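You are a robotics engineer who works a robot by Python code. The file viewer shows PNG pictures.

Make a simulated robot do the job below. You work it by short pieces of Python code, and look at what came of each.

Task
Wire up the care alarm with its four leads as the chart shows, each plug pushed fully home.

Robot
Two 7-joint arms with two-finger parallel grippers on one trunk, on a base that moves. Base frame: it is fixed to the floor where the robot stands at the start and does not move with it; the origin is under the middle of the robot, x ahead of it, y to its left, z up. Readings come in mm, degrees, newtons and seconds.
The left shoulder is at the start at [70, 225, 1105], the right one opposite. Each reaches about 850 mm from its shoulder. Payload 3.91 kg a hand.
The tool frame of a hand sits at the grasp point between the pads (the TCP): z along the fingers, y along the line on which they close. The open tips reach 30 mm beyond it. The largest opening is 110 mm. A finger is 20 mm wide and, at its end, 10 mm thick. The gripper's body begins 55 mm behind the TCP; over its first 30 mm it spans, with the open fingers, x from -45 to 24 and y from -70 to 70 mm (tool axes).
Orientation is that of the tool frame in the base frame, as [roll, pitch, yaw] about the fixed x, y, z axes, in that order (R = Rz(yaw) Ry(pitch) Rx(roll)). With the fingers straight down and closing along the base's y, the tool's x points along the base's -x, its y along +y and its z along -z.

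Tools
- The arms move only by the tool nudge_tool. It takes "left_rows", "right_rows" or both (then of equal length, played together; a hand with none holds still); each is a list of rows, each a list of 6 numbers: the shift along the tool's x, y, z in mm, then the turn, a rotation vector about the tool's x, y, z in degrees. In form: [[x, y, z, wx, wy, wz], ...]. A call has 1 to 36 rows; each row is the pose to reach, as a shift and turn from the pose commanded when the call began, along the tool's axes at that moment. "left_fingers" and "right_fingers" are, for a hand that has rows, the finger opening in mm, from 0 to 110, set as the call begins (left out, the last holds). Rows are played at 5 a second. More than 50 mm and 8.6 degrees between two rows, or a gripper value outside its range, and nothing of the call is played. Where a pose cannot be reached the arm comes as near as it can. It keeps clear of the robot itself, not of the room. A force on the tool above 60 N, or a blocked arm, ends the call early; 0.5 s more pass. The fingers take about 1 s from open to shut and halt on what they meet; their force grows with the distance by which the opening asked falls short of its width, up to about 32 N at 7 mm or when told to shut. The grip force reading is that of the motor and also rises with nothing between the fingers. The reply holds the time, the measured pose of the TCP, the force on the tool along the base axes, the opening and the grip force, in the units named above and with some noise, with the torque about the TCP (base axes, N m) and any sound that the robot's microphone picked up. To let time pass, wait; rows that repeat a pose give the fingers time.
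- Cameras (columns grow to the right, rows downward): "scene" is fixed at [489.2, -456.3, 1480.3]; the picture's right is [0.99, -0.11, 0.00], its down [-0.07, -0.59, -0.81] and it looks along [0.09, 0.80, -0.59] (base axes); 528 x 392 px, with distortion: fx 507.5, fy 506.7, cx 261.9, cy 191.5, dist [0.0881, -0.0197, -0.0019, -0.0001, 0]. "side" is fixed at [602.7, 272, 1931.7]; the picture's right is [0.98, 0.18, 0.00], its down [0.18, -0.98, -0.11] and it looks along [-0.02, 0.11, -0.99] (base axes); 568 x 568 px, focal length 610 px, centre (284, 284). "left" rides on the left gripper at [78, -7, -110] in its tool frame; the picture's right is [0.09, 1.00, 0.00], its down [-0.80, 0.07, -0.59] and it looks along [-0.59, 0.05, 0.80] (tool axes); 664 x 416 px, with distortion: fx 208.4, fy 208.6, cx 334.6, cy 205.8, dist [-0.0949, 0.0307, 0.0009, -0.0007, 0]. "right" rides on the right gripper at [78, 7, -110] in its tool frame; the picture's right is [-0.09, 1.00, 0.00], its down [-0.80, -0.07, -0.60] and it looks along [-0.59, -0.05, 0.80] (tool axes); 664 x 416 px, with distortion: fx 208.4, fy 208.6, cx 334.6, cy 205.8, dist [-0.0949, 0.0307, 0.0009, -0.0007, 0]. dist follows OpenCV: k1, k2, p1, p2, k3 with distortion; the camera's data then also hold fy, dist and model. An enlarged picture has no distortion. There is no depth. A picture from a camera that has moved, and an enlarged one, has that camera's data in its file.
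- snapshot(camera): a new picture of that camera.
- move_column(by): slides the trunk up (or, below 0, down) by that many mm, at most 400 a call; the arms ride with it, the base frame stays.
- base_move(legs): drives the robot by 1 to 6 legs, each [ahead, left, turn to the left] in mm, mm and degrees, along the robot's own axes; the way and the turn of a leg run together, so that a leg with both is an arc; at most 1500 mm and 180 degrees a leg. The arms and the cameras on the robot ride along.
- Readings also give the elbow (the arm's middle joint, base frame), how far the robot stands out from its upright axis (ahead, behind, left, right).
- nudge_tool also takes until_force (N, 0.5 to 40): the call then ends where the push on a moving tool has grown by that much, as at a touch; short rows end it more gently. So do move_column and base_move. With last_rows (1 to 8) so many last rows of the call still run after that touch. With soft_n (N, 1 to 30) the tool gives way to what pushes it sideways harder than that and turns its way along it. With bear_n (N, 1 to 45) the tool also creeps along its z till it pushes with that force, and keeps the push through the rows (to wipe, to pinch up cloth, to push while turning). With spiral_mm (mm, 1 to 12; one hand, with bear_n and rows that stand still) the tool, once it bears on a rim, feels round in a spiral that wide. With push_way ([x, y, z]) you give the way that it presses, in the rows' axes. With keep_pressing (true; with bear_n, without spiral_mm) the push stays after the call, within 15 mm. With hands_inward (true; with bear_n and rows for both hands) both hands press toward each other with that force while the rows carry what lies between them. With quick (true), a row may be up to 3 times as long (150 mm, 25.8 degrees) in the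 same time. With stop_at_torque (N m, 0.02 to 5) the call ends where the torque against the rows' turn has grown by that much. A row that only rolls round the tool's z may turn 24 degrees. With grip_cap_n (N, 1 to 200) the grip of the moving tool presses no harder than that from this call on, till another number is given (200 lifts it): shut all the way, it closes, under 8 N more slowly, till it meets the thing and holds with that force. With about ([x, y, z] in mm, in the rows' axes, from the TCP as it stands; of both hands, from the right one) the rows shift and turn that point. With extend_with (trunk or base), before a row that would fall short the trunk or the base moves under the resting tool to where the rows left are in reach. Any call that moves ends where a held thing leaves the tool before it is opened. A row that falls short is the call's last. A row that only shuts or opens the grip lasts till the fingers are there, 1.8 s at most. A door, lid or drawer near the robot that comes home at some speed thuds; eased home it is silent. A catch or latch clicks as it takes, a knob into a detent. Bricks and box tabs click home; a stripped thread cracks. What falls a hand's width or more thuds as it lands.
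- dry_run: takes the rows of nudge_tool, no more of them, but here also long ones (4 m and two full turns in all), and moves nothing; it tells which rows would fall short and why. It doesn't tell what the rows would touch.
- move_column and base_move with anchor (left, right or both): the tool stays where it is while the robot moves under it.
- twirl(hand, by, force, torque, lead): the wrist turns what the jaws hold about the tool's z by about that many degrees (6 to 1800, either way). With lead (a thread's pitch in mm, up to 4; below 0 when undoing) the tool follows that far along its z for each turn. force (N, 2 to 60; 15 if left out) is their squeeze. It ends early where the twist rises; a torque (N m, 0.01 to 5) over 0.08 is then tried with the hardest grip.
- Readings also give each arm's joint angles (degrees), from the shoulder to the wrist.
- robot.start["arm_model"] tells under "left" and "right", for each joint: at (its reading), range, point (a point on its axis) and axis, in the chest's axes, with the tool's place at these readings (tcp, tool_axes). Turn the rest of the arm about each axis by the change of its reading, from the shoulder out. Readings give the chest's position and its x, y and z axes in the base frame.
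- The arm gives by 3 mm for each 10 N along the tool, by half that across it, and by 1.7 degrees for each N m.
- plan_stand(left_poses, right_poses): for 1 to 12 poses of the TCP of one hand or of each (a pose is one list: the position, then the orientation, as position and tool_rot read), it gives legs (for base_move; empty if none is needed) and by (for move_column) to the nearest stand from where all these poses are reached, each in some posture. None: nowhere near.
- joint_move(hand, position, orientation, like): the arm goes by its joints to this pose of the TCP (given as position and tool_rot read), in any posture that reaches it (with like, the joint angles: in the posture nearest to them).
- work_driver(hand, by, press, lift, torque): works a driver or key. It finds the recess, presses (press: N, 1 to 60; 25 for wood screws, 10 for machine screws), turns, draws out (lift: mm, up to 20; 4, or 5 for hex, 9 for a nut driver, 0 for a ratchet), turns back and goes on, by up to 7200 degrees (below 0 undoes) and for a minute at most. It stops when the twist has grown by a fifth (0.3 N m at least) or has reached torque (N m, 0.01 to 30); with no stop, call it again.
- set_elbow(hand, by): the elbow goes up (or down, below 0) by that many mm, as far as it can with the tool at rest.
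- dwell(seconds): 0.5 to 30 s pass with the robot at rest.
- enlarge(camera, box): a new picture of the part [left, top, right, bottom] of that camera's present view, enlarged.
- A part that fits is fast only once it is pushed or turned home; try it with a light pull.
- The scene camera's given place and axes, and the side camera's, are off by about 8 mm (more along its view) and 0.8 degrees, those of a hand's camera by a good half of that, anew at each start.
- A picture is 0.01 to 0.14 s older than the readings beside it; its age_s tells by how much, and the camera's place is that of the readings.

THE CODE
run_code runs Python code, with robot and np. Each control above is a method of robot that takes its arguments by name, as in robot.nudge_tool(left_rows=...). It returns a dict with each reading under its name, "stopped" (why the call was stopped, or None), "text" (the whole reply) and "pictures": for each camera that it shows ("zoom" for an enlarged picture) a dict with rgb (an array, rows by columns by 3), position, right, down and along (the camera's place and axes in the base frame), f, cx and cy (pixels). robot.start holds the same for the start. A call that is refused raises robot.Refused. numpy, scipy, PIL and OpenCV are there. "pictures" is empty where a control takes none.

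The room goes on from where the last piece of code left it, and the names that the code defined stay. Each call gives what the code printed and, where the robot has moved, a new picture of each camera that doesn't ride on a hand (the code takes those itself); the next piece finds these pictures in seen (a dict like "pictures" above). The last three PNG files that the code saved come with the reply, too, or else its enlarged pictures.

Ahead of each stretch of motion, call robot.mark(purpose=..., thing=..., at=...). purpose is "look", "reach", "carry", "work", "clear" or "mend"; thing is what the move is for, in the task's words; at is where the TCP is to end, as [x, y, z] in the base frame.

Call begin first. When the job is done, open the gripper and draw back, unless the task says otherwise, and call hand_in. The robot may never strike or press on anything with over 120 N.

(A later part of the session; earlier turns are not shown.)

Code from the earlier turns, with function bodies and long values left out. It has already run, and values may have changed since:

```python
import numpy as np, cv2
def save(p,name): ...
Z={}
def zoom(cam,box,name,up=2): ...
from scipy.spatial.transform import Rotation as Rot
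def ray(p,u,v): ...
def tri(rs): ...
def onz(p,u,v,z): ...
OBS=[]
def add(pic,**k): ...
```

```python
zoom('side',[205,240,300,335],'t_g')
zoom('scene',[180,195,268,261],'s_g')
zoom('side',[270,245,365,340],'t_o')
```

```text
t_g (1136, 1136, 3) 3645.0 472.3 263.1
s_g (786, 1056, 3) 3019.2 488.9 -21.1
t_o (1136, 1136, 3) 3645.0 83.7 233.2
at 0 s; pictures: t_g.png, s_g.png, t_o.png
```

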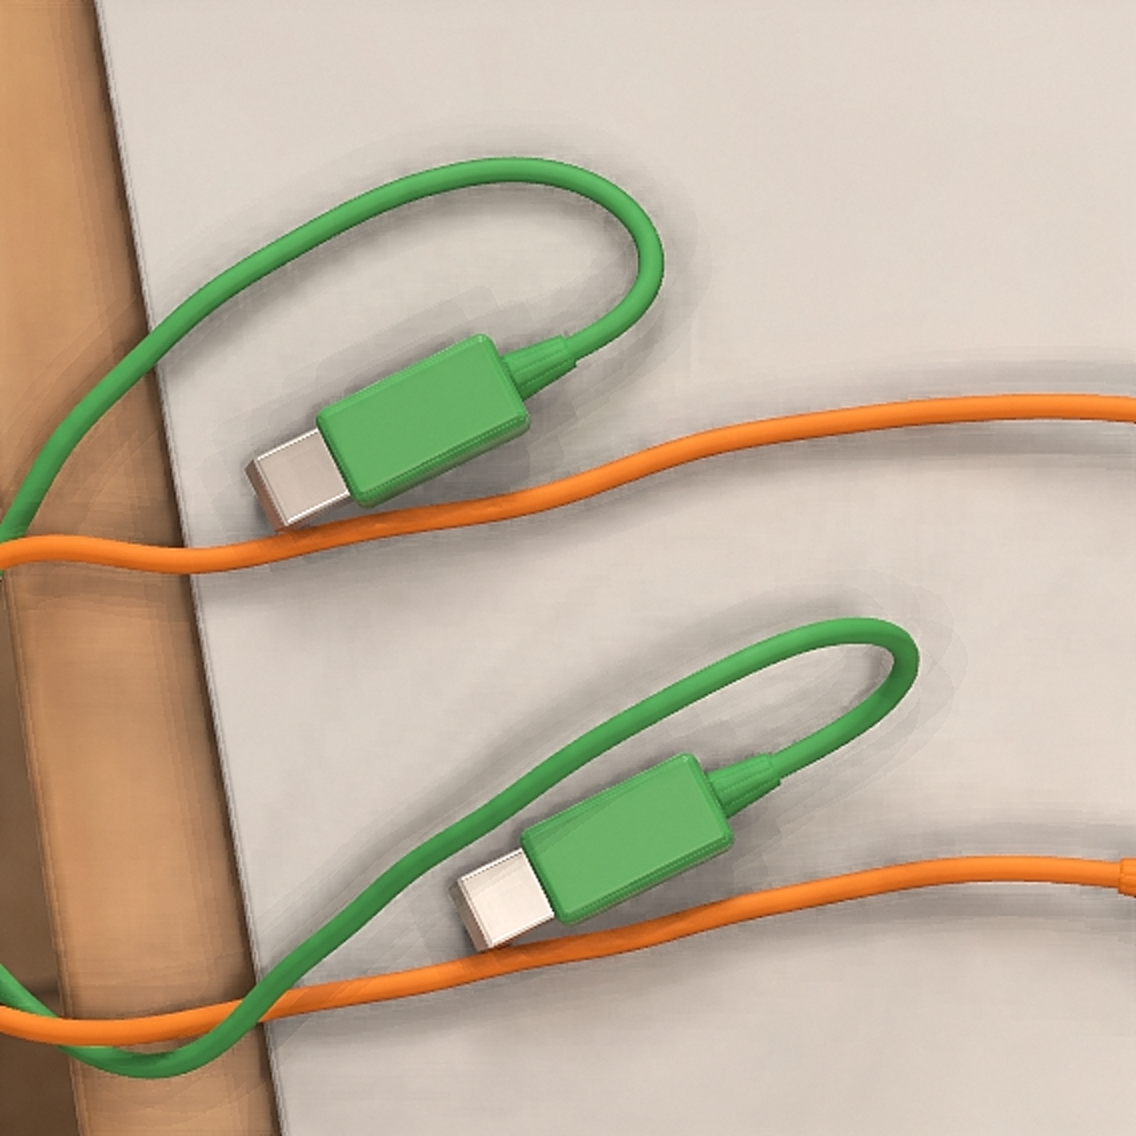

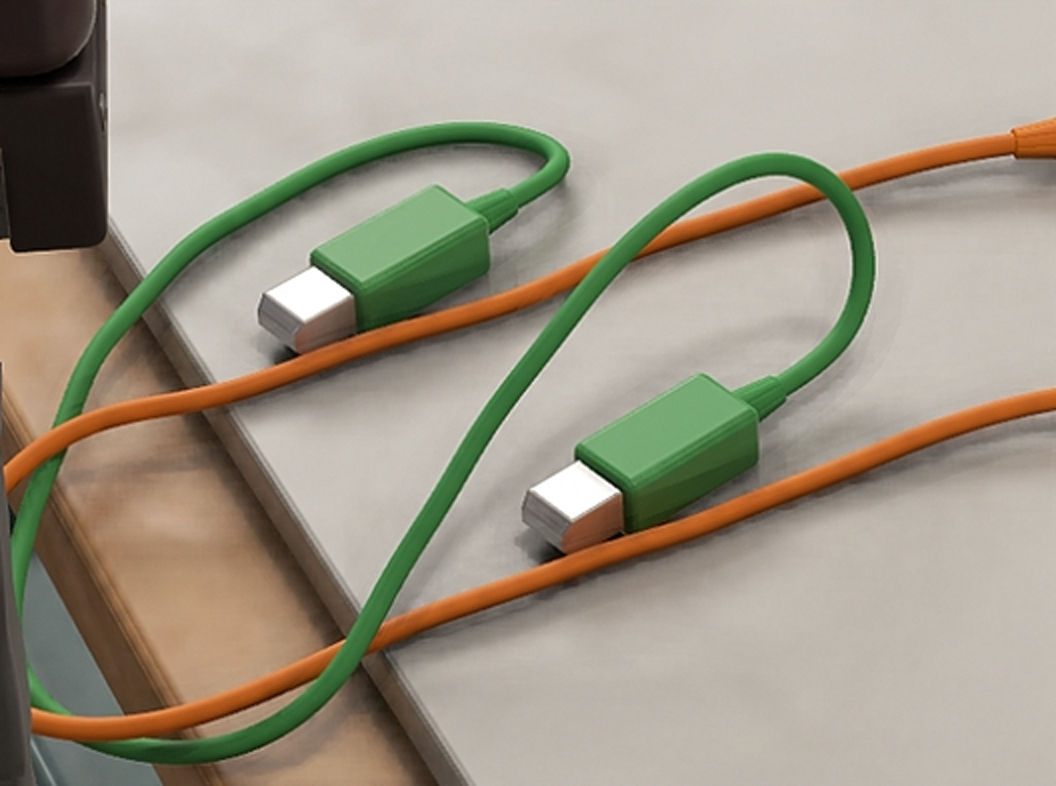

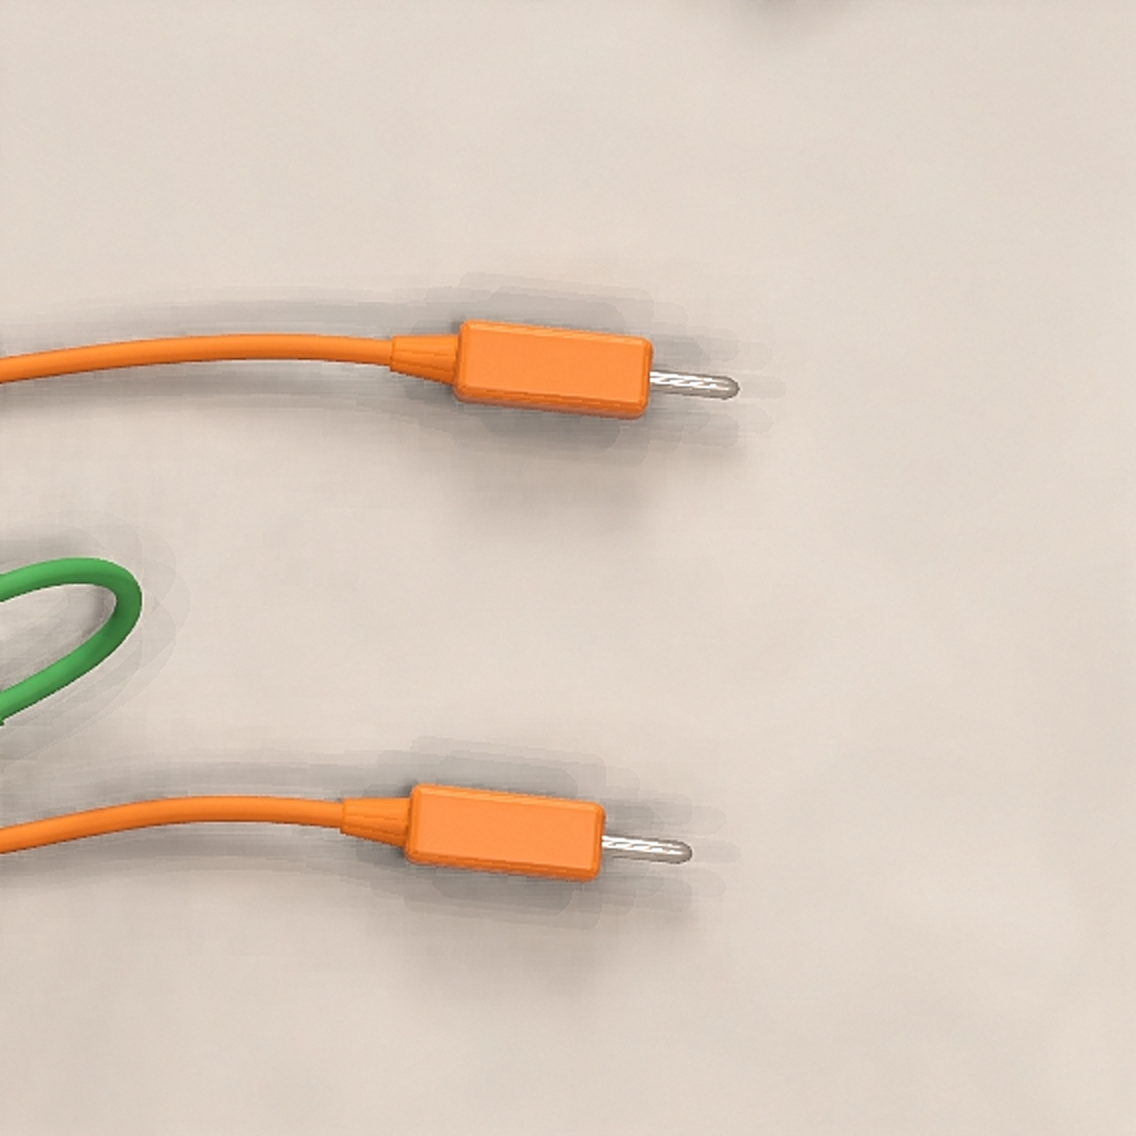

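```python
zoom('scene',[225,180,313,246],'s_o')
zoom('scene',[215,140,303,206],'s_k')
zoom('side',[280,165,375,260],'t_k')
```

```text
s_o (786, 1056, 3) 3015.4 221.9 68.3
s_k (786, 1056, 3) 3019.2 281.0 306.1
t_k (1136, 1136, 3) 3645.0 23.9 711.5
at 0 s; pictures: s_o.png, s_k.png, t_k.png
```

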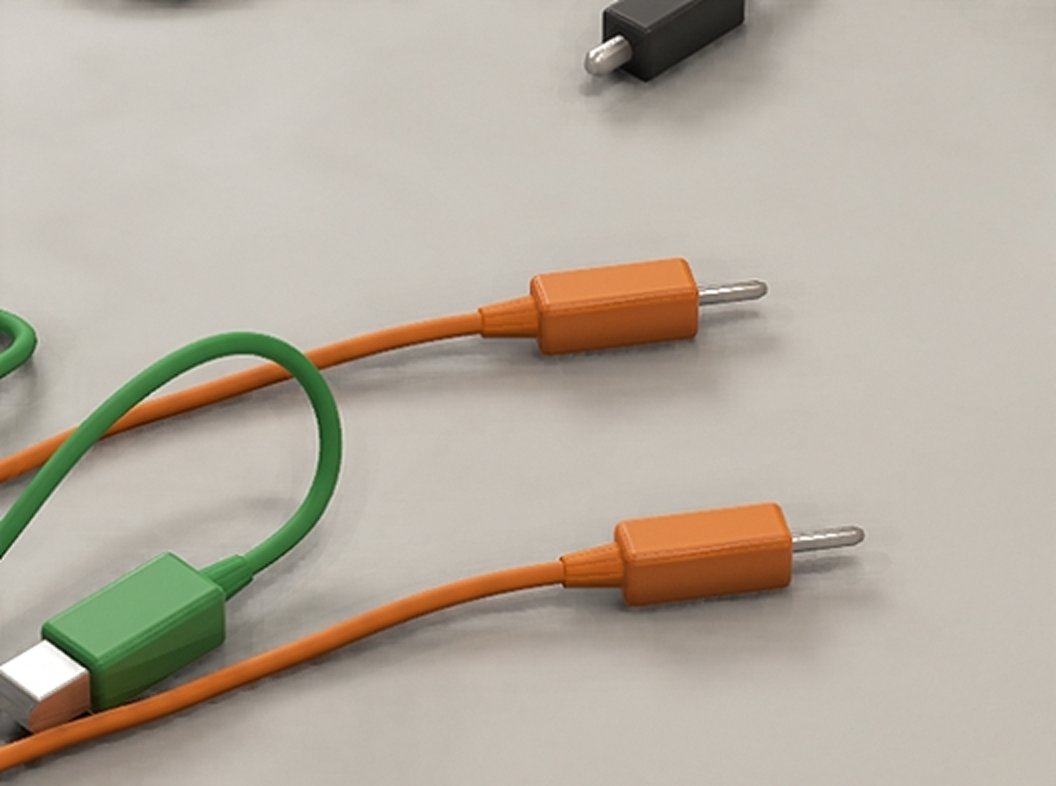

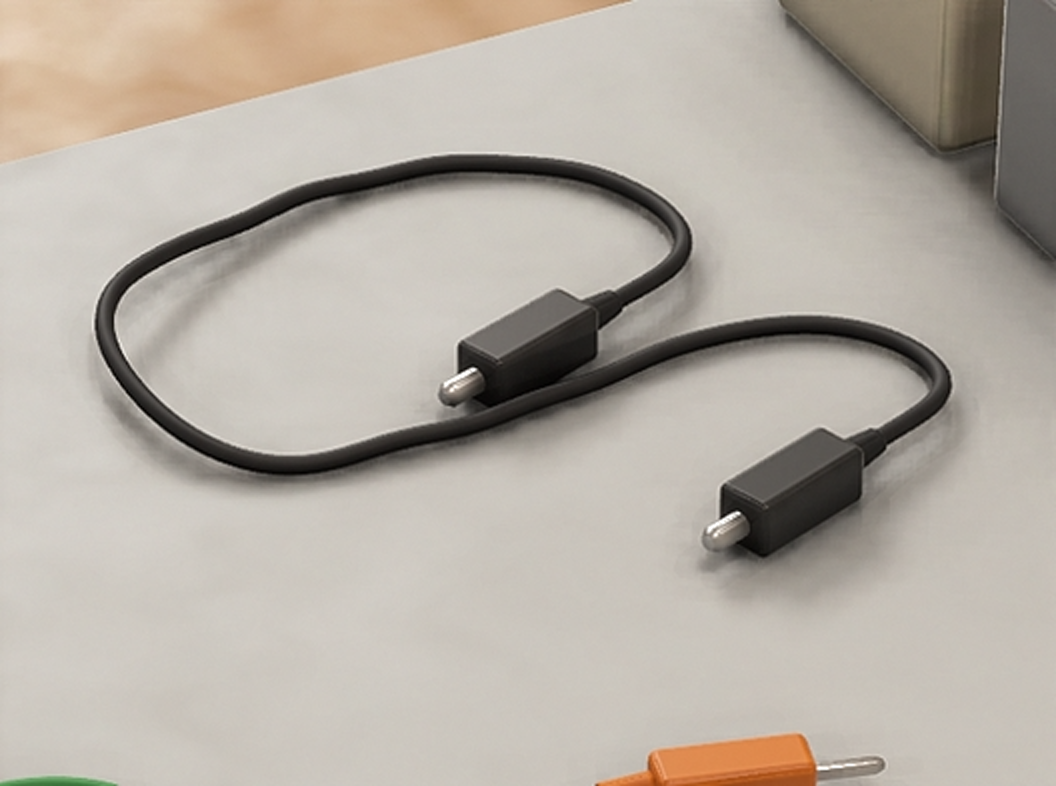

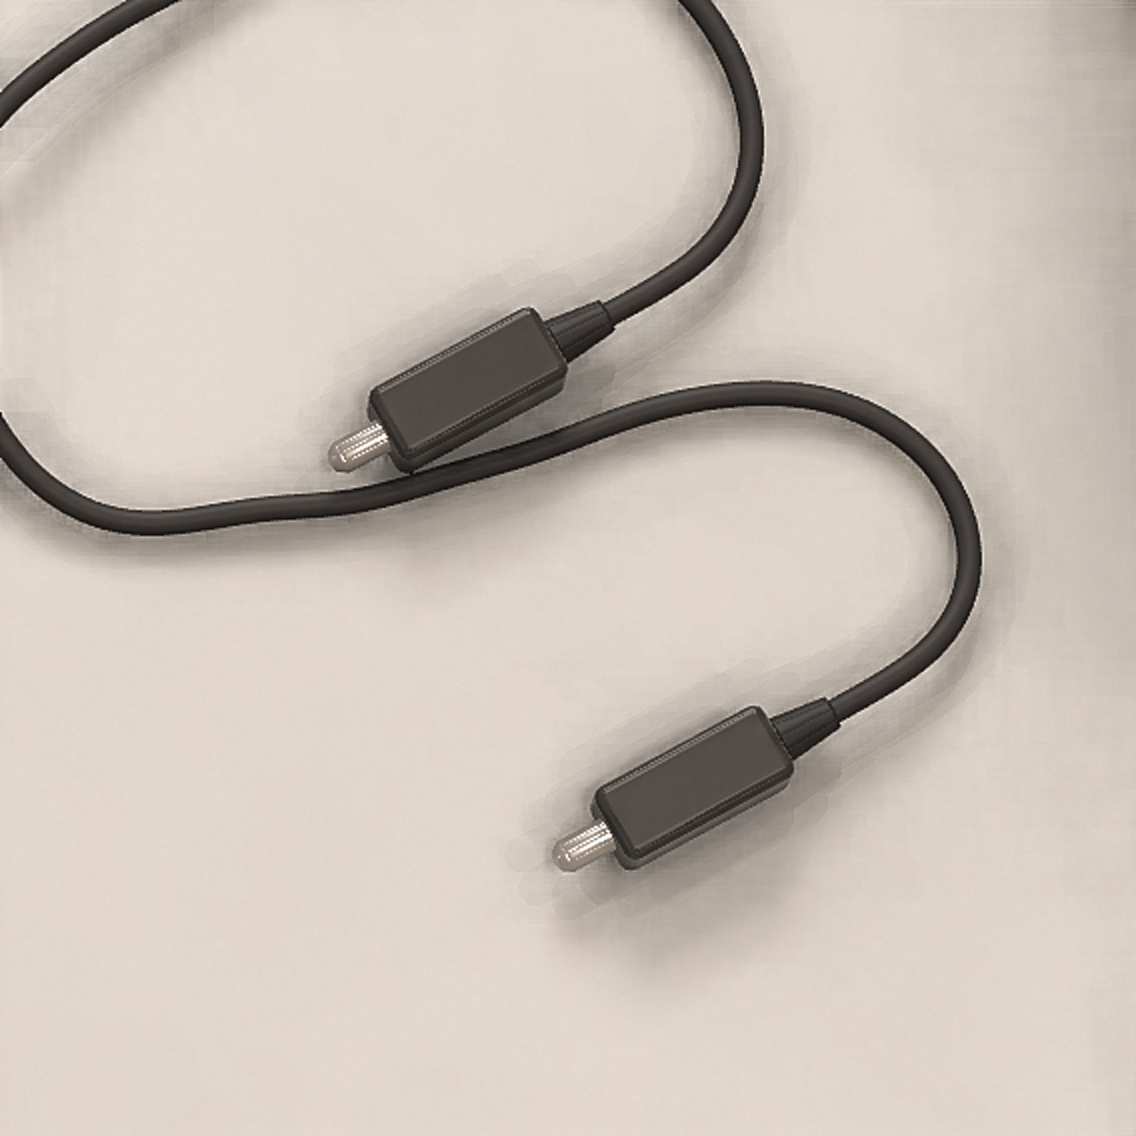

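```python
zoom('side',[240,420,335,515],'t_b')
zoom('scene',[265,312,370,390],'s_b')
zoom('side',[170,100,270,200],'t_c')
```

```text
t_b (1136, 1136, 3) 3645.0 263.1 -813.1
s_b (786, 1056, 3) 2570.2 -15.5 -605.5
t_c (1136, 1136, 3) 3462.8 647.5 1045.1
at 0 s; pictures: t_b.png, s_b.png, t_c.png
```

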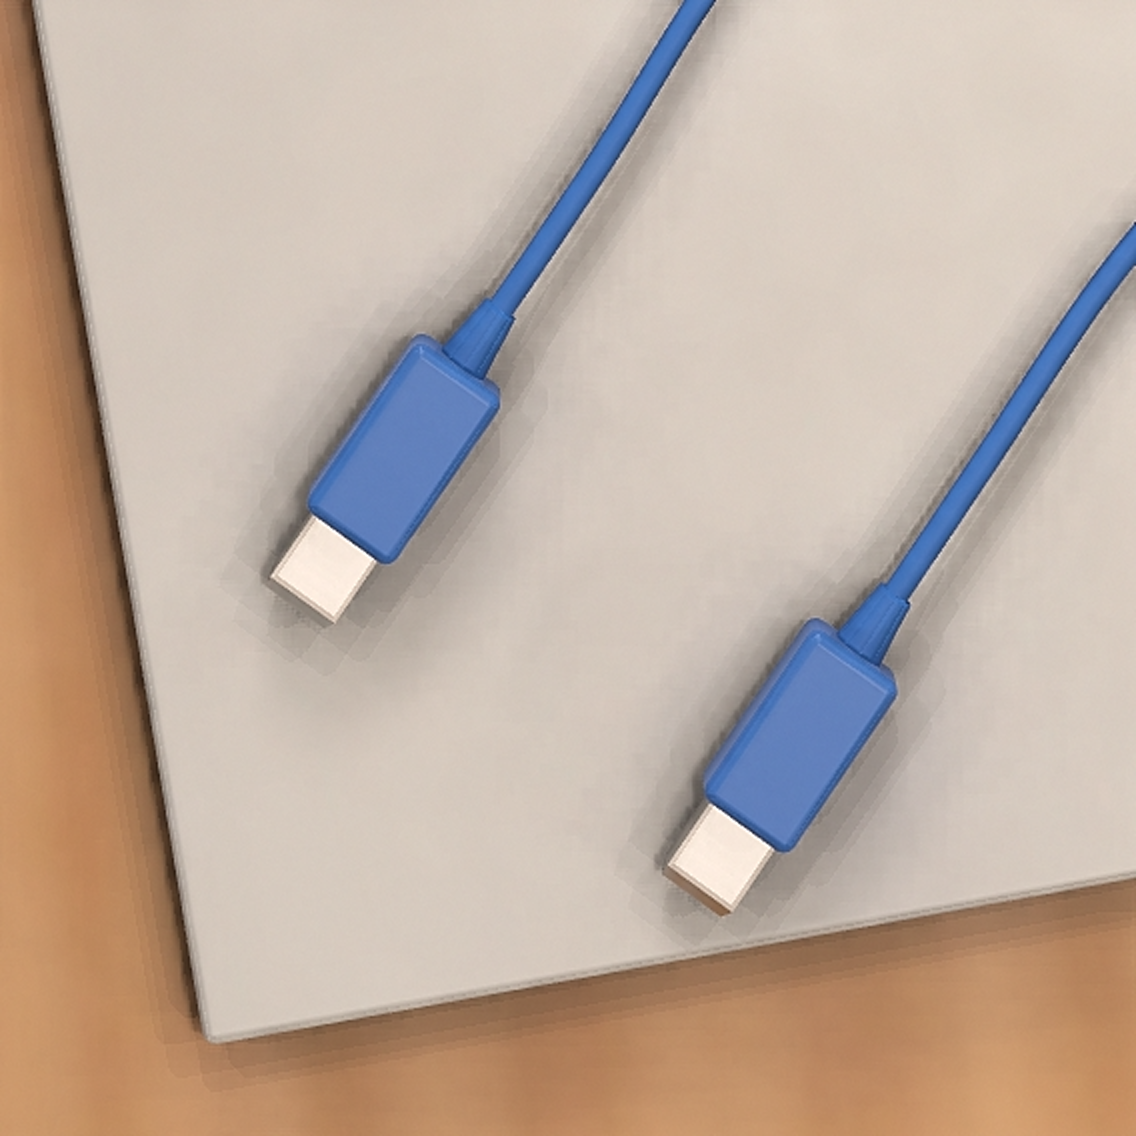

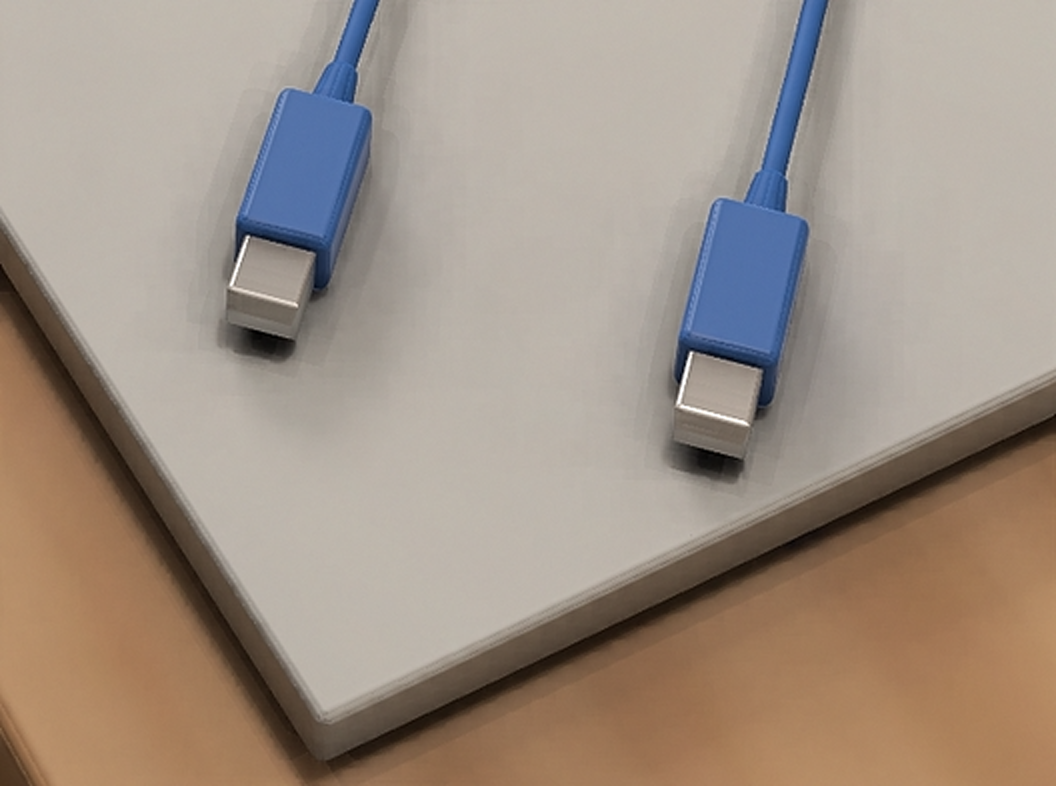

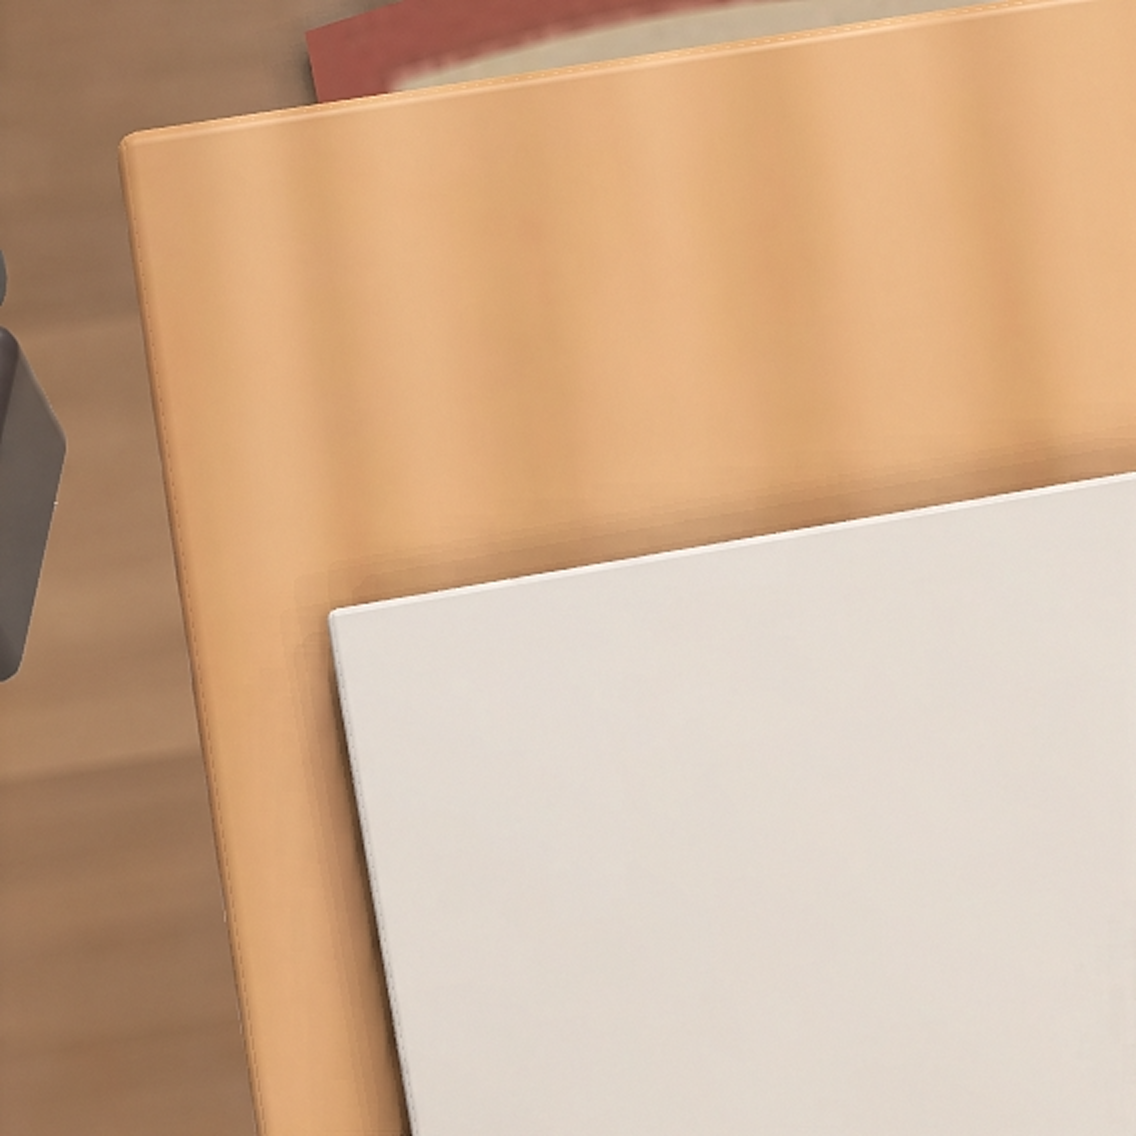

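```python
from scipy.optimize import least_squares
add('r0_bk',PH=(813,494),BAT=(508,574),aBELL=(227,647),K1t=(594,267),K2t=(368,384),O1t=(148,428),O1r=(190,324))
add('t_b',C1=(209,1038),B1a=(272,574),B1b=(333,615),B1c=(316,517),B1d=(376,559),B2a=(668,863),B2b=(729,905),B2c=(714,803),B2d=(774,845),B1r=(503,310),B2r=(898,594))
add('s_b',C1=(325,718),B1a=(229,286),B1b=(298,302),B1c=(247,236),B1d=(316,253),B2a=(677,403),B2b=(750,421),B2c=(691,352),B2d=(763,369),B1r=(344,70),B2r=(771,180))
add('r0_f',C1=(511,271),B1c=(683,271),B1d=(672,298))
add('t_c',C2=(331,612)); 
add('l0',C2=(1211,31),G1a=(438,305),G1b=(413,323),G1c=(461,331),G1d=(432,349),K1t=(921,641),K2t=(769,722),O1r=(563,645),O2r=(377,645))
add('t_g',G1a=(256,459),G1b=(287,525),G1c=(318,430),G1d=(350,497),G2a=(459,880),G2b=(491,946),G2c=(523,850),G2d=(554,916),G1r=(572,347),G2r=(774,767))
add('s_g',G1a=(264,294),G1b=(306,322),G1c=(312,266),G1d=(354,294),G2a=(529,490),G2b=(572,520),G2c=(578,461),G2d=(622,491),G1r=(511,200),G2r=(780,388))
add('t_o',O1t=(728,388),O2t=(681,852),O1r=(392,354),O2r=(343,816))
add('s_o',O1t=(758,289),O2t=(855,535),O1r=(481,322),O2r=(562,572))
add('r0_og',O1t=(617,768),K1t=(1077,602),K2t=(845,722),O1r=(661,662),O2r=(456,688))
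add('t_k',K1t=(346,455),K2t=(569,854),K1r=(607,314),K2r=(835,710))
add('s_k',K1t=(452,394),K2t=(716,538),K1r=(617,301),K2r=(880,439))
def camof(name): return {'s':'scene','t':'side','r':'right','l':'left'}[name[0]]
def Rof(rpy): return Rot.from_euler('xyz',rpy,degrees=True).as_matrix()
def camR(p):
    M=np.array([p['right'],p['down'],p['along']],float).T
    U,_,Vt=np.linalg.svd(M);return U@Vt
CAL={c:np.zeros(6) for c in ['scene','side','left','right']}
def cpose(name,cal=None):
    p=Z[name];c=(cal or CAL)[camof(name)]
    R=camR(p)
    return np.array(p['position'])+R@c[:3], R@Rot.from_rotvec(np.radians(c[3:])).as_matrix()
def proj(name,X,cal=None):
    p=Z[name];o,R=cpose(name,cal);q=(np.asarray(X)-o)@R
    return np.stack([(q[...,0]/q[...,2]*p['f']+p['cx'])*p['up'],(q[...,1]/q[...,2]*p['f']+p['cy'])*p['up']],-1)
def cray(name,u,v):
    p=Z[name];o,R=cpose(name);d=R@np.array([(u/p['up']-p['cx'])/p['f'],(v/p['up']-p['cy'])/p['f'],1]);return o,d/np.linalg.norm(d)
def conz(name,u,v,z):
    o,d=cray(name,u,v);return o+d*(z-o[2])/d[2]
TOOL={}  # picture -> tool pose
s0=robot.start
for n in Z:
    if n[0] in 'lr':
        h=camof(n);TOOL[n]=(np.array(s0[h+'_position']),Rof(s0[h+'_tool_rot']))
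FOBS=[('r0_f',(10,-55,30),319,192),('r0_f',(-10,-55,30),350,287),('r0_f',(10,55,30),991,141),('r0_f',(-10,55,30),976,240),('l0',(10,-55,30),408,303),('l0',(-10,-55,30),426,438)]
SOCK=['PH','BAT','aBELL','aLINE','aLAMP','aPOW','FL','BELL']
def bundle(verbose=True):
    names=sorted(set(o[0] for o in OBS if sum(1 for q in OBS if q[0]==o[0])>1))
    cams=list(CAL)
    X0=[tri([cray(p,u,v) for m,p,u,v in OBS if m==n])[0] for n in names]
    x0=np.concatenate([CAL[c] for c in cams]+X0)
    pics=sorted(set(o[1] for o in OBS))
    byp={p:([names.index(m) for m,q,u,v in OBS if q==p and m in names],np.array([(u,v) for m,q,u,v in OBS if q==p and m in names])) for p in pics}
    def res(x):
        cal={c:x[6*i:6*i+6] for i,c in enumerate(cams)};X=x[24:].reshape(-1,3);r=[]
        for p in pics:
            if len(byp[p][0]): r.append(((proj(p,X[byp[p][0]],cal)-byp[p][1])/2).ravel())
        for p,q,u,v in FOBS:
            t,R=TOOL[p];r.append((proj(p,t+R@np.array(q),cal)-[u,v])/6)
        for c in cams:
            r.append(cal[c]/(np.array([5,5,9,.5,.5,.5]) if c in('scene','side') else np.array([3,3,4,.3,.3,.3])))
        zs=np.array([X[names.index(n),2] for n in SOCK]);r.append((zs-zs.mean())/0.3)
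        zs=np.array([X[names.index(n),2] for n in ['C1','C2']]);r.append((zs-zs.mean())/0.5)
        zs=np.array([X[names.index(n),2] for n in ['O1t','O2t','K1t','K2t','O1r','O2r','K1r','K2r']]);r.append((zs-zs.mean())/0.5)
        return np.concatenate(r)
    s=least_squares(res,x0,loss='soft_l1')
    for i,c in enumerate(cams): CAL[c]=s.x[6*i:6*i+6]
    P={n:s.x[24+3*i:27+3*i] for i,n in enumerate(names)}
    if verbose:
        print('cost',s.cost,CAL)
        for n in names: print(n,P[n],[ (p,tuple(np.round(proj(p,P[n])-[u,v],0))) for m,p,u,v in OBS if m==n and np.abs(proj(p,P[n])-[u,v]).max()>3])
        for p,q,u,v in FOBS:
            t,R=TOOL[p];print(p,q,proj(p,t+R@np.array(q))-[u,v])
    return P
P=bundle()
```

```text
cost 32.297173460893134 {'scene': array([ 2.39, -7.23, -4.14,  0.32,  0.51, -0.01]), 'side': array([-0.97, -0.61, -0.82, -0.09, -0.31, -0.01]), 'left': array([-1.1 ,  1.36, -3.05,  0.43, -0.22,  0.24]), 'right': array([-3.62, -0.73,  1.27, -0.27, -0.13, -0.4 ])}
B1a [597.33  57.22 819.38] []
B1b [607.51  53.03 819.3 ] []
B1c [601.97  66.66 819.11] [('r0_f', (np.float64(-2.0), np.float64(6.0)))]
B1d [612.18  62.14 819.26] []
B1r [623.95 100.84 816.  ] []
B2a [662.81  27.2  819.83] []
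B2b [673.02  22.87 819.61] []
B2c [667.71  36.82 819.04] []
B2d [677.82  32.48 819.01] []
B2r [689.4   70.95 815.52] []
BAT [726.88 573.13 839.29] []
BELL [885.03 151.52 839.31] []
C1 [600.79 -13.08 807.94] []
C2 [369.28 603.75 807.86] []
FL [849.95 245.42 839.28] []
G1a [467.66 378.62 818.82] []
G1b [474.54 369.6  819.09] []
G1c [476.21 384.85 819.26] []
G1d [483.19 375.44 819.88] []
G1r [512.1  405.04 815.34] []
G2a [510.83 320.77 819.03] []
G2b [517.57 311.75 819.51] []
G2c [519.55 327.07 819.26] []
G2d [526.27 318.   819.72] []
G2r [555.15 346.83 815.67] []
K1r [627.94 575.88 815.82] []
K1t [591.56 546.18 815.7 ] []
K2r [673.8  520.36 815.79] []
K2t [637.09 490.42 816.01] [('r0_bk', (np.float64(-1.0), np.float64(-4.0)))]
O1r [604.76 411.39 815.62] []
O1t [656.45 416.07 815.23] [('r0_og', (np.float64(-0.0), np.float64(4.0)))]
O2r [610.17 340.18 815.41] []
O2t [662.1  344.18 815.32] []
PH [691.42 666.7  839.25] [('r0_bk', (np.float64(0.0), np.float64(4.0)))]
aBELL [763.06 476.52 839.38] []
aLAMP [796.75 386.52 839.42] []
aLINE [779.86 431.52 839.4 ] []
aPOW [813.52 341.75 839.37] []
r0_f (10, -55, 30) [-1.01 -3.1 ]
r0_f (-10, -55, 30) [-0.09  0.87]
r0_f (10, 55, 30) [ 0.35 -1.56]
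r0_f (-10, 55, 30) [-1.08  5.73]
l0 (10, -55, 30) [ 0.05 -5.31]
l0 (-10, -55, 30) [-0.13  8.32]
at 0 s; pictures: none, as the robot has not moved
```

```python
AM=s0['arm_model']
def fk(h,q,full=False):
    m=AM[h];R=np.eye(3);t=np.zeros(3);ax=[];pt=[]
    for i in range(7):
        a=R@np.array(m['axis'][i]);a/=np.linalg.norm(a);p=R@np.array(m['point'][i])+t
        ax.append(a);pt.append(p)
        Ri=Rot.from_rotvec(a*np.radians(q[i]-m['at'][i])).as_matrix()
        R=Ri@R;t=Ri@(t-p)+p
    P_=R@np.array(m['tcp'])+t;RT=R@np.array(m['tool_axes']).T
    return (P_,RT,np.array(ax),np.array(pt)) if full else (P_,RT)
def Rz(a): return Rot.from_euler('z',a,degrees=True).as_matrix()
def RH(head,pitch=0):
    # hand down, plug heading head; pitch>0: fingers lean forward
    return Rz(head)@Rot.from_euler('y',-pitch,degrees=True).as_matrix()@np.diag([-1.,1,-1])
def ik(h,p,R,q0,n=150):
    q=np.array(q0,float);lo,hi=np.array(AM[h]['range']).T
    for it in range(n):
        P_,RT,ax,pt=fk(h,q,True)
        e=np.r_[(p-P_)/300,Rot.from_matrix(R@RT.T).as_rotvec()]
        J=np.vstack([np.cross(ax,P_-pt).T/300,ax.T])
        if np.linalg.norm(e)<2e-4 and it>0: break
        W=np.ones(7)
        for k in range(3):
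            Jw=J*W;dq=W*(Jw.T@np.linalg.solve(Jw@Jw.T+1e-3*np.eye(6),e))
            bad=((q>=hi-1e-6)&(dq>0))|((q<=lo+1e-6)&(dq<0))
            if not bad.any(): break
            W[bad]=0
        dq=np.degrees(dq);dq*=min(1,10/max(np.abs(dq).max(),1e-9))
        q=np.clip(q+dq,lo,hi)
    return q,np.linalg.norm(e[:3])*300,np.degrees(np.linalg.norm(e[3:]))
HEAD=20.6;U=Rz(HEAD)@[1,0,0];V=Rz(HEAD)@[0,1,0]
mid=(P['PH']+P['BELL'])/2
print('row',mid@U,mid@V,'board edge',P['C1']@U,P['C2']@U)
for n in SOCK: print(n,P[n]@U,P[n]@V)
# table edge and base outline from above
Z['t0']=dict(s0['pictures']['side'],up=1)
for uv in [(181,113),(247,560)]:
    x=conz('t0',*uv,797);print('table edge',x,x@U)
for uv in [(162,395),(150,350),(118,322),(45,311),(160,420)]:
    print('base',[conz('t0',*uv,z)[:2] for z in (150,300)])
print(robot.plan_stand(left_poses=[list(P[n]-18*U+[0,0,24])+[180,0,200.6] for n in SOCK[:4]],right_poses=[list(P[n]-18*U+[0,0,24])+[180,0,200.6] for n in SOCK[4:]]))
print(robot.plan_stand(left_poses=[list(P[n]-18*U+[0,0,24])+[180,0,200.6] for n in SOCK]))
print(robot.plan_stand(right_poses=[list(P[n]-18*U+[0,0,24])+[180,0,200.6] for n in SOCK]))
```

```text
row 881.7641119481796 105.61817603243152 board edge 557.7763604781043 558.0917646672485
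PH 881.7822380203362 380.7974649540058
BAT 882.0509404237245 280.7431413577751
aBELL 881.9343210427339 177.5752479490891
aLINE 881.8253030122545 129.5396734678571
aLAMP 881.8049215157218 81.47843487745733
aPOW 881.7484218116508 33.671597559981095
FL 881.9485178083961 -69.32058317336102
BELL 881.745985876023 -169.56111288914278
table edge [316.41 680.34 797.  ] 535.5538211924093
table edge [ 599.62 -109.74  797.  ] 522.6678442590932
base [array([270.15,  75.74]), array([298.05,  92.29])]
base [array([209.31, 195.8 ]), array([242.32, 202.24])]
base [array([100.32, 258.25]), array([142.5 , 259.43])]
base [array([-117.32,  250.34]), array([-56.82, 252.19])]
base [array([279.03,   5.25]), array([306.17,  27.72])]
{'stopped': None, 'text': 'legs: [[150.0, 225.0, 0.0], [0.0, 0.0, 15.0]]\nby: 0.0', 'legs': [[150.0, 225.0, 0.0], [0.0, 0.0, 15.0]], 'by': 0.0, 'pictures': {}}
{'stopped': None, 'text': 'legs: [[225.0, 75.0, 0.0], [0.0, 0.0, -15.0]]\nby: 0.0', 'legs': [[225.0, 75.0, 0.0], [0.0, 0.0, -15.0]], 'by': 0.0, 'pictures': {}}
{'stopped': None, 'text': 'legs: [[150.0, 300.0, 0.0], [0.0, 0.0, 60.0]]\nby: 0.0', 'legs': [[150.0, 300.0, 0.0], [0.0, 0.0, 60.0]], 'by': 0.0, 'pictures': {}}
at 0 s; pictures: scene, side
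```

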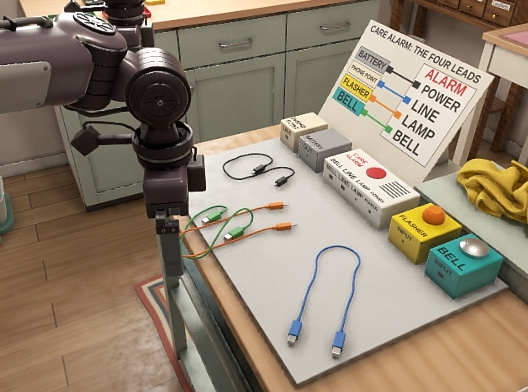

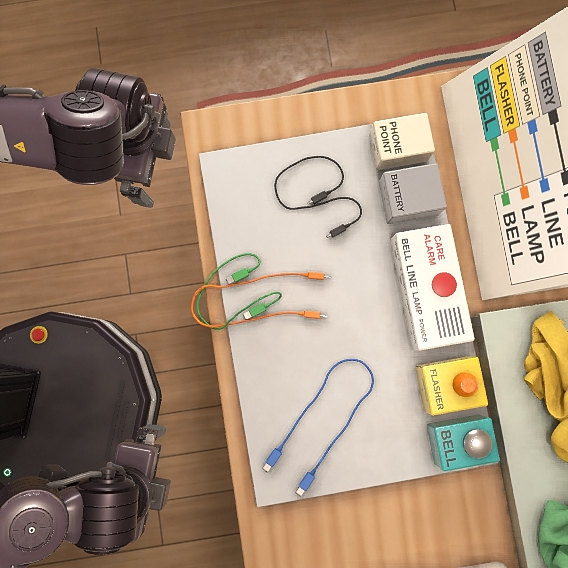

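```python
def uv(p): return np.array([p@U,p@V,p[2]])
def W(u,v,z): return U*u+V*v+np.array([0,0,z])
PL={}
for n in ['O1','O2','K1','K2']:
    d=P[n+'t']-P[n+'r'];L=np.linalg.norm(d);d/=L
    PL[n]=(P[n+'r']+d*(10+15),np.degrees(np.arctan2(d[1],d[0])));print(n,L,PL[n],uv(PL[n][0]))
for n in ['G1','G2','B1','B2']:
    f=(P[n+'a']+P[n+'b'])/2;d=f-P[n+'r'];d[2]=0;L=np.linalg.norm(d);d/=L
    PL[n]=(P[n+'r']+d*(10+15),np.degrees(np.arctan2(d[1],d[0])));print(n,L,PL[n],uv(PL[n][0]),np.linalg.norm(P[n+'a']-P[n+'b']))
rng=np.random.default_rng(0)
def sols(h,p,R,base,n=25):
    bx,by,bh,cz=base
    Rb=Rz(bh);pc=Rb.T@(p-np.array([bx,by,cz]));Rc=Rb.T@R
    lo,hi=np.array(AM[h]['range']).T;out=[]
    for i in range(n):
        q,e,a=ik(h,pc,Rc,lo+(hi-lo)*rng.random(7),60)
        if e<1 and a<.5: out.append(q)
    return out
import time
t=time.time()
b=W(212,70,0);base=(b[0],b[1],HEAD,1105)
for h,n in [('left','PH'),('left','aLINE'),('left','aPOW'),('right','aLINE'),('right','aLAMP'),('right','FL'),('right','BELL')]:
    S=sols(h,P[n]-18*U+[0,0,27],RH(HEAD),base,14)
    print(h,n,len(S),time.time()-t)
    for q in sorted(S,key=lambda q:q[0])[::2]: print('   ',np.round(q), np.round(fk(h,q,True)[3][3]))
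```

```text
O1 51.900713727254974 (array([629.66, 413.65, 815.43]), np.float64(5.173596677766255)) [734.94 165.66 815.43]
O2 52.08422154637638 (array([635.09, 342.1 , 815.36]), np.float64(4.40732071468408)) [714.85  96.77 815.36]
K1 46.971599873250575 (array([608.58, 560.07, 815.76]), np.float64(-140.76956598921458)) [766.72 310.14 815.76]
K2 47.37105208820325 (array([654.42, 504.56, 815.9 ]), np.float64(-140.7986247646973)) [790.1  242.04 815.9 ]
G1 51.3555154197885 (array([492.14, 389.98, 815.34]), np.float64(-142.9659907493816)) [597.88 191.89 815.34] 11.343373500613744
G2 51.09835125118129 (array([535.11, 331.87, 815.67]), np.float64(-143.26187648310488)) [617.66 122.38 815.67] 11.266758407512432
B1 50.53083198781696 (array([613.3 ,  78.23, 816.  ]), np.float64(-115.21964920524707)) [ 601.61 -142.56  816.  ] 11.01026502848665
B2 50.6881033384484 (array([678.8 ,  48.3 , 815.52]), np.float64(-115.07242714074076)) [ 652.39 -193.61  815.52] 11.099533616567339
left PH 2 0.5735812187194824
    [  97.    3.  122.   22.   84.   33. -115.] [364. 256.  28.]
left aLINE 4 1.1654503345489502
    [  55.  -13.   -6.   53.   -6. -109.   20.] [ 318.  151. -148.]
    [  71.  -12.   11.   24.  -70. -105.   77.] [352. 166. -74.]
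left aPOW 0 1.7899055480957031
right aLINE 2 2.398632287979126
    [ 75. -23.  -4.  16. -24. -93.  47.] [ 339. -109.  -49.]
right aLAMP 4 2.9409613609313965
    [  62.  -20.   -9.   40.   -7. -104.   28.] [ 324. -124. -115.]
    [  66.  -22.  -17.   32.   36. -102.   -9.] [ 327. -109.  -93.]
right FL 7 3.3625829219818115
    [  52.   -7.   -6.   59.    2. -112.    7.] [ 315. -191. -166.]
    [  54.   -4.  -16.   57.   27. -113.  -12.] [ 321. -199. -159.]
    [ 97. -14. 125.  23.  84.  33. -98.] [ 361. -172.   28.]
    [ 108.  -16.  147.   44.   63.   48. -121.] [ 349. -154.   73.]
right BELL 7 3.9051742553710938
    [  51.    1.   -1.   62.    3. -113.   -4.] [ 313. -234. -172.]
    [  99.   11. -118.   31.  -84.   27.  109.] [ 362. -268.   36.]
    [  99.   11. -118.   31.  -84.   27.  109.] [ 362. -268.   36.]
    [ 110.   -8.  147.   50.   57.   49. -137.] [ 352. -195.   89.]
at 0 s; pictures: none, as the robot has not moved
```

```python
ST={k:v for k,v in s0.items() if k!='pictures'}
def cur(h): return np.array(ST[h+'_position']),Rof(ST[h+'_tool_rot'])
def relrow(p0,R0,p,R): return list(map(float,np.r_[R0.T@(p-p0),Rot.from_matrix(R0.T@R).as_rotvec(degrees=True)]))
def tocur(p,R,base):
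    Rb=Rz(base[2]);return Rb.T@(p-np.array([base[0],base[1],0])),Rb.T@R
def dry(h,poses,base):
    p0,R0=cur(h)
    rows=[relrow(p0,R0,*tocur(p,R,base)) for p,R in poses]
    return robot.dry_run(**{h+'_rows':rows})
b=W(212,70,0);base=(b[0],b[1],HEAD,1105)
for h,n in [('left','PH'),('left','aLINE'),('left','aLAMP'),('left','aPOW'),('right','aLAMP'),('right','FL')]:
  for pit in (0,20):
    R=RH(HEAD,pit);p=P[n]-18*U-R[:,2]*27
    r=dry(h,[(p+[0,0,60]-60*U,R),(p,R)],base)
    print(h,n,pit,r['text'])
```

```text
left PH 0 left hand would fall short: row 2 (row 2: joint 1, 2, 5 at its end (1 is at the shoulder); short by 75.0 mm and 0.0 degrees; another posture of the arm reaches the last pose; with extend_with the robot looks for a place from which the rows are in reach)
left PH 20 every row is in reach
left aLINE 0 left hand would fall short: row 1, 2 (row 1: joint 2, 5 at its end (1 is at the shoulder); short by 164.0 mm and 0.0 degrees; another posture of the arm reaches the last pose; with extend_with the robot looks for a place from which the rows are in reach)
left aLINE 20 left hand would fall short: row 1, 2 (row 1: the arm would meet the other arm; short by 134.0 mm and 5.0 degrees; another posture of the arm reaches the last pose; with extend_with the robot looks for a place from which the rows are in reach)
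left aLAMP 0 left hand would fall short: row 1, 2 (row 1: joint 2, 5 at its end (1 is at the shoulder); short by 202.0 mm and 0.0 degrees; the last pose is in reach with the trunk moved by 50.0 mm; with extend_with the robot looks for a place from which the rows are in reach)
left aLAMP 20 left hand would fall short: row 1, 2 (row 1: the arm would meet the other arm; short by 184.0 mm and 7.0 degrees; another posture of the arm reaches the last pose; with extend_with the robot looks for a place from which the rows are in reach)
left aPOW 0 left hand would fall short: row 1, 2 (row 1: joint 2, 5 at its end (1 is at the shoulder); short by 246.0 mm and 0.0 degrees; no clear posture reaches the last pose from here; it does with the base 0.0 mm ahead and -100.0 to the left; it does with the tool turned by [-11.0, -11.0, 0.0] degrees about the base axes; with extend_with the robot looks for a place from which the rows are in reach)
left aPOW 20 left hand would fall short: row 1, 2 (row 1: the arm would meet the other arm; short by 237.0 mm and 8.0 degrees; another posture of the arm reaches the last pose; with extend_with the robot looks for a place from which the rows are in reach)
right aLAMP 0 right hand would fall short: row 1, 2 (row 1: joint 3, 7 at its end (1 is at the shoulder); short by 54.0 mm and 0.0 degrees; the last pose is in reach with the trunk moved by 50.0 mm; with extend_with the robot looks for a place from which the rows are in reach)
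right aLAMP 20 right hand would fall short: row 2 (row 2: joint 3, 7 at its end (1 is at the shoulder); short by 59.0 mm and 0.0 degrees; another posture of the arm reaches the last pose; with extend_with the robot looks for a place from which the rows are in reach)
right FL 0 right hand would fall short: row 1, 2 (row 1: joint 3, 7 at its end (1 is at the shoulder); short by 157.0 mm and 0.0 degrees; another posture of the arm reaches the last pose; with extend_with the robot looks for a place from which the rows are in reach)
right FL 20 right hand would fall short: row 1, 2 (row 1: joint 3, 7 at its end (1 is at the shoulder); short by 123.0 mm and 9.0 degrees; another posture of the arm reaches the last pose; with extend_with the robot looks for a place from which the rows are in reach)
at 0 s; pictures: scene, side
```

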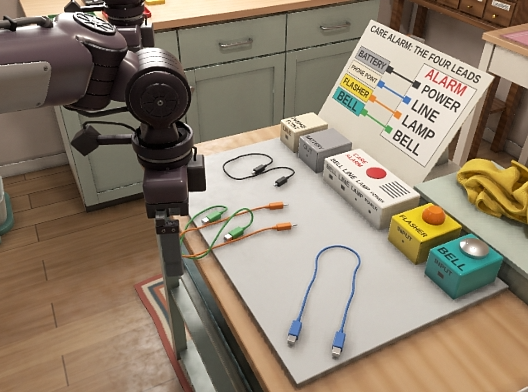

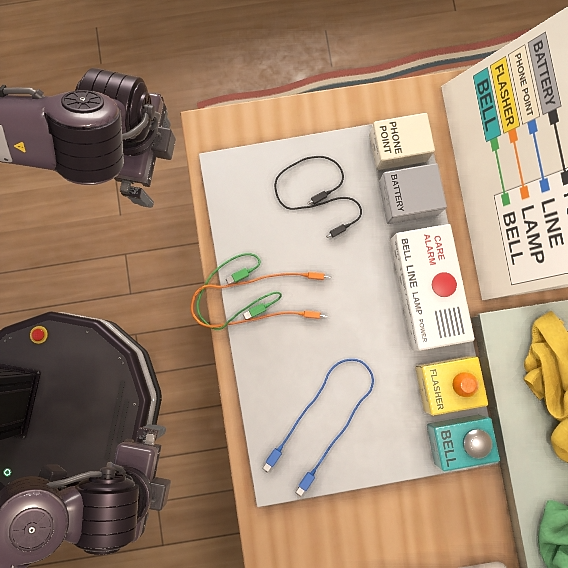

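```python
def rod(a,th):
    K=np.array([[0,-a[2],a[1]],[a[2],0,-a[0]],[-a[1],a[0],0]]);return np.eye(3)+np.sin(th)*K+(1-np.cos(th))*K@K
AMn={h:{k:np.array(v,float) for k,v in AM[h].items()} for h in AM}
def fk(h,q,full=False):
    m=AMn[h];R=np.eye(3);t=np.zeros(3);ax=[];pt=[]
    for i in range(7):
        a=R@m['axis'][i];a/=np.linalg.norm(a);p=R@m['point'][i]+t
        ax.append(a);pt.append(p)
        Ri=rod(a,np.radians(q[i]-m['at'][i]));R=Ri@R;t=Ri@(t-p)+p
    P_=R@m['tcp']+t;RT=R@m['tool_axes'].T
    return (P_,RT,np.array(ax),np.array(pt)) if full else (P_,RT)
def ikm(h,p,R,q0,n=50):
    q=np.array(q0,float);lo,hi=AMn[h]['range'].T
    for it in range(n):
        P_,RT,ax,pt=fk(h,q,True)
        e=np.r_[(p-P_)/300,cv2.Rodrigues(R@RT.T)[0].ravel()]
        J=np.vstack([np.cross(ax,P_-pt).T/300,ax.T])
        Jp=J.T@np.linalg.inv(J@J.T+1e-4*np.eye(6))
        g=np.exp(-(q-lo)/10)-np.exp(-(hi-q)/10);g=g/(np.abs(g).sum()+.05)
        dq=np.degrees(Jp@e)+(np.eye(7)-Jp@J)@g*(8 if it<n-6 else 0)
        q=q+dq*min(1,12/max(np.abs(dq).max(),1e-9))
    return q,np.linalg.norm(e[:3])*300,np.minimum(q-lo,hi-q).min()
def tochest(p,R,base):
    Rb=Rz(base[2]);return Rb.T@(p-np.array([base[0],base[1],base[3]])),Rb.T@R
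def evalbase(bv,bh,cz,pit,show=False,bu=212):
    b=W(bu,bv,0);base=(b[0],b[1],bh,cz);ms=[]
    for n,c,hd in [(n,P[n]-18*U,HEAD) for n in ['PH','aLINE','BELL']]+[(n,*PL[n]) for n in ['G1','G2','K1','K2','B1','B2']]:
        R=RH(hd,pit);pc,Rc=tochest(c-R[:,2]*27,R,base)
        az=np.degrees(np.arctan2(pc[1]-225,pc[0]-67))
        q,e,m=ikm('left',pc,Rc,[30,20,0,70,-20,-95,np.clip(hd-bh-az+20,-170,170)],36)
        ms.append(m if e<1 else -99)
        if show: print(n,np.round(q),round(e,1),round(m),np.round(uv(Rz(bh)@fk('left',q,True)[3][3]+[b[0],b[1],cz])))
    return ms
t=time.time();res=[]
for bh in (20,5,-10):
  for bv in (-80,-20,40):
    for cz in (1170,1250,1330):
      for pit in (0,12):
        ms=evalbase(bv,bh,cz,pit);res.append((min(ms),bh,bv,cz,pit,np.round(ms)))
print(time.time()-t)
for r in sorted(res,key=lambda r:-r[0])[:14]: print(r)
```

```text
8.742004632949829
(np.float64(9.118870860515463), 5, -80, 1330, 0, array([25., 27., 11.,  9., 14., 28., 27., 21., 17.]))
(np.float64(8.626050757353664), 5, -80, 1330, 12, array([42., 34., 21.,  9., 10., 20., 19., 10.,  9.]))
(np.float64(7.209602430801349), 5, -20, 1250, 0, array([18., 14.,  7., 10., 10.,  9., 10.,  9.,  9.]))
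(np.float64(6.995406078701031), 5, -20, 1330, 12, array([39., 33., 10., 10., 11., 16., 17.,  9.,  7.]))
(np.float64(5.713519381325902), -10, 40, 1250, 0, array([12., 10., 20.,  6., 12.,  7.,  8.,  9., 12.]))
(np.float64(5.233033953293575), -10, -80, 1330, 12, array([38., 32., 32.,  6.,  5., 16., 14.,  8., 10.]))
(np.float64(4.263070425038688), 5, -80, 1250, 0, array([22., 13., 15.,  4., 10., 10., 11.,  8., 11.]))
(np.float64(3.7962124138491014), -10, 40, 1330, 12, array([34., 33., 24.,  4.,  8., 11., 12., 10., 10.]))
(np.float64(2.718957202728305), -10, -20, 1330, 12, array([35., 32., 29.,  3.,  6., 12., 12., 10., 10.]))
(np.float64(0.6262907662086867), -10, -80, 1330, 0, array([32., 22., 28.,  1.,  3., 25., 24., 22., 21.]))
(np.float64(-0.06593530111779344), -10, -20, 1330, 0, array([28., 22., 25., -0.,  8., 23., 22., 21., 19.]))
(np.float64(-1.4056776815332768), -10, -20, 1250, 12, array([22., 19., 25., -1., -1., -1., -1.,  8.,  8.]))
(np.float64(-1.4378322002784216), 5, 40, 1250, 12, array([24., 23.,  1., -1., -1.,  1.,  3.,  3., -1.]))
(np.float64(-1.8369924677919016), -10, 40, 1250, 12, array([21., 20., 23.,  0., -0., -2., -1.,  8.,  6.]))
at 0 s; pictures: none, as the robot has not moved
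```

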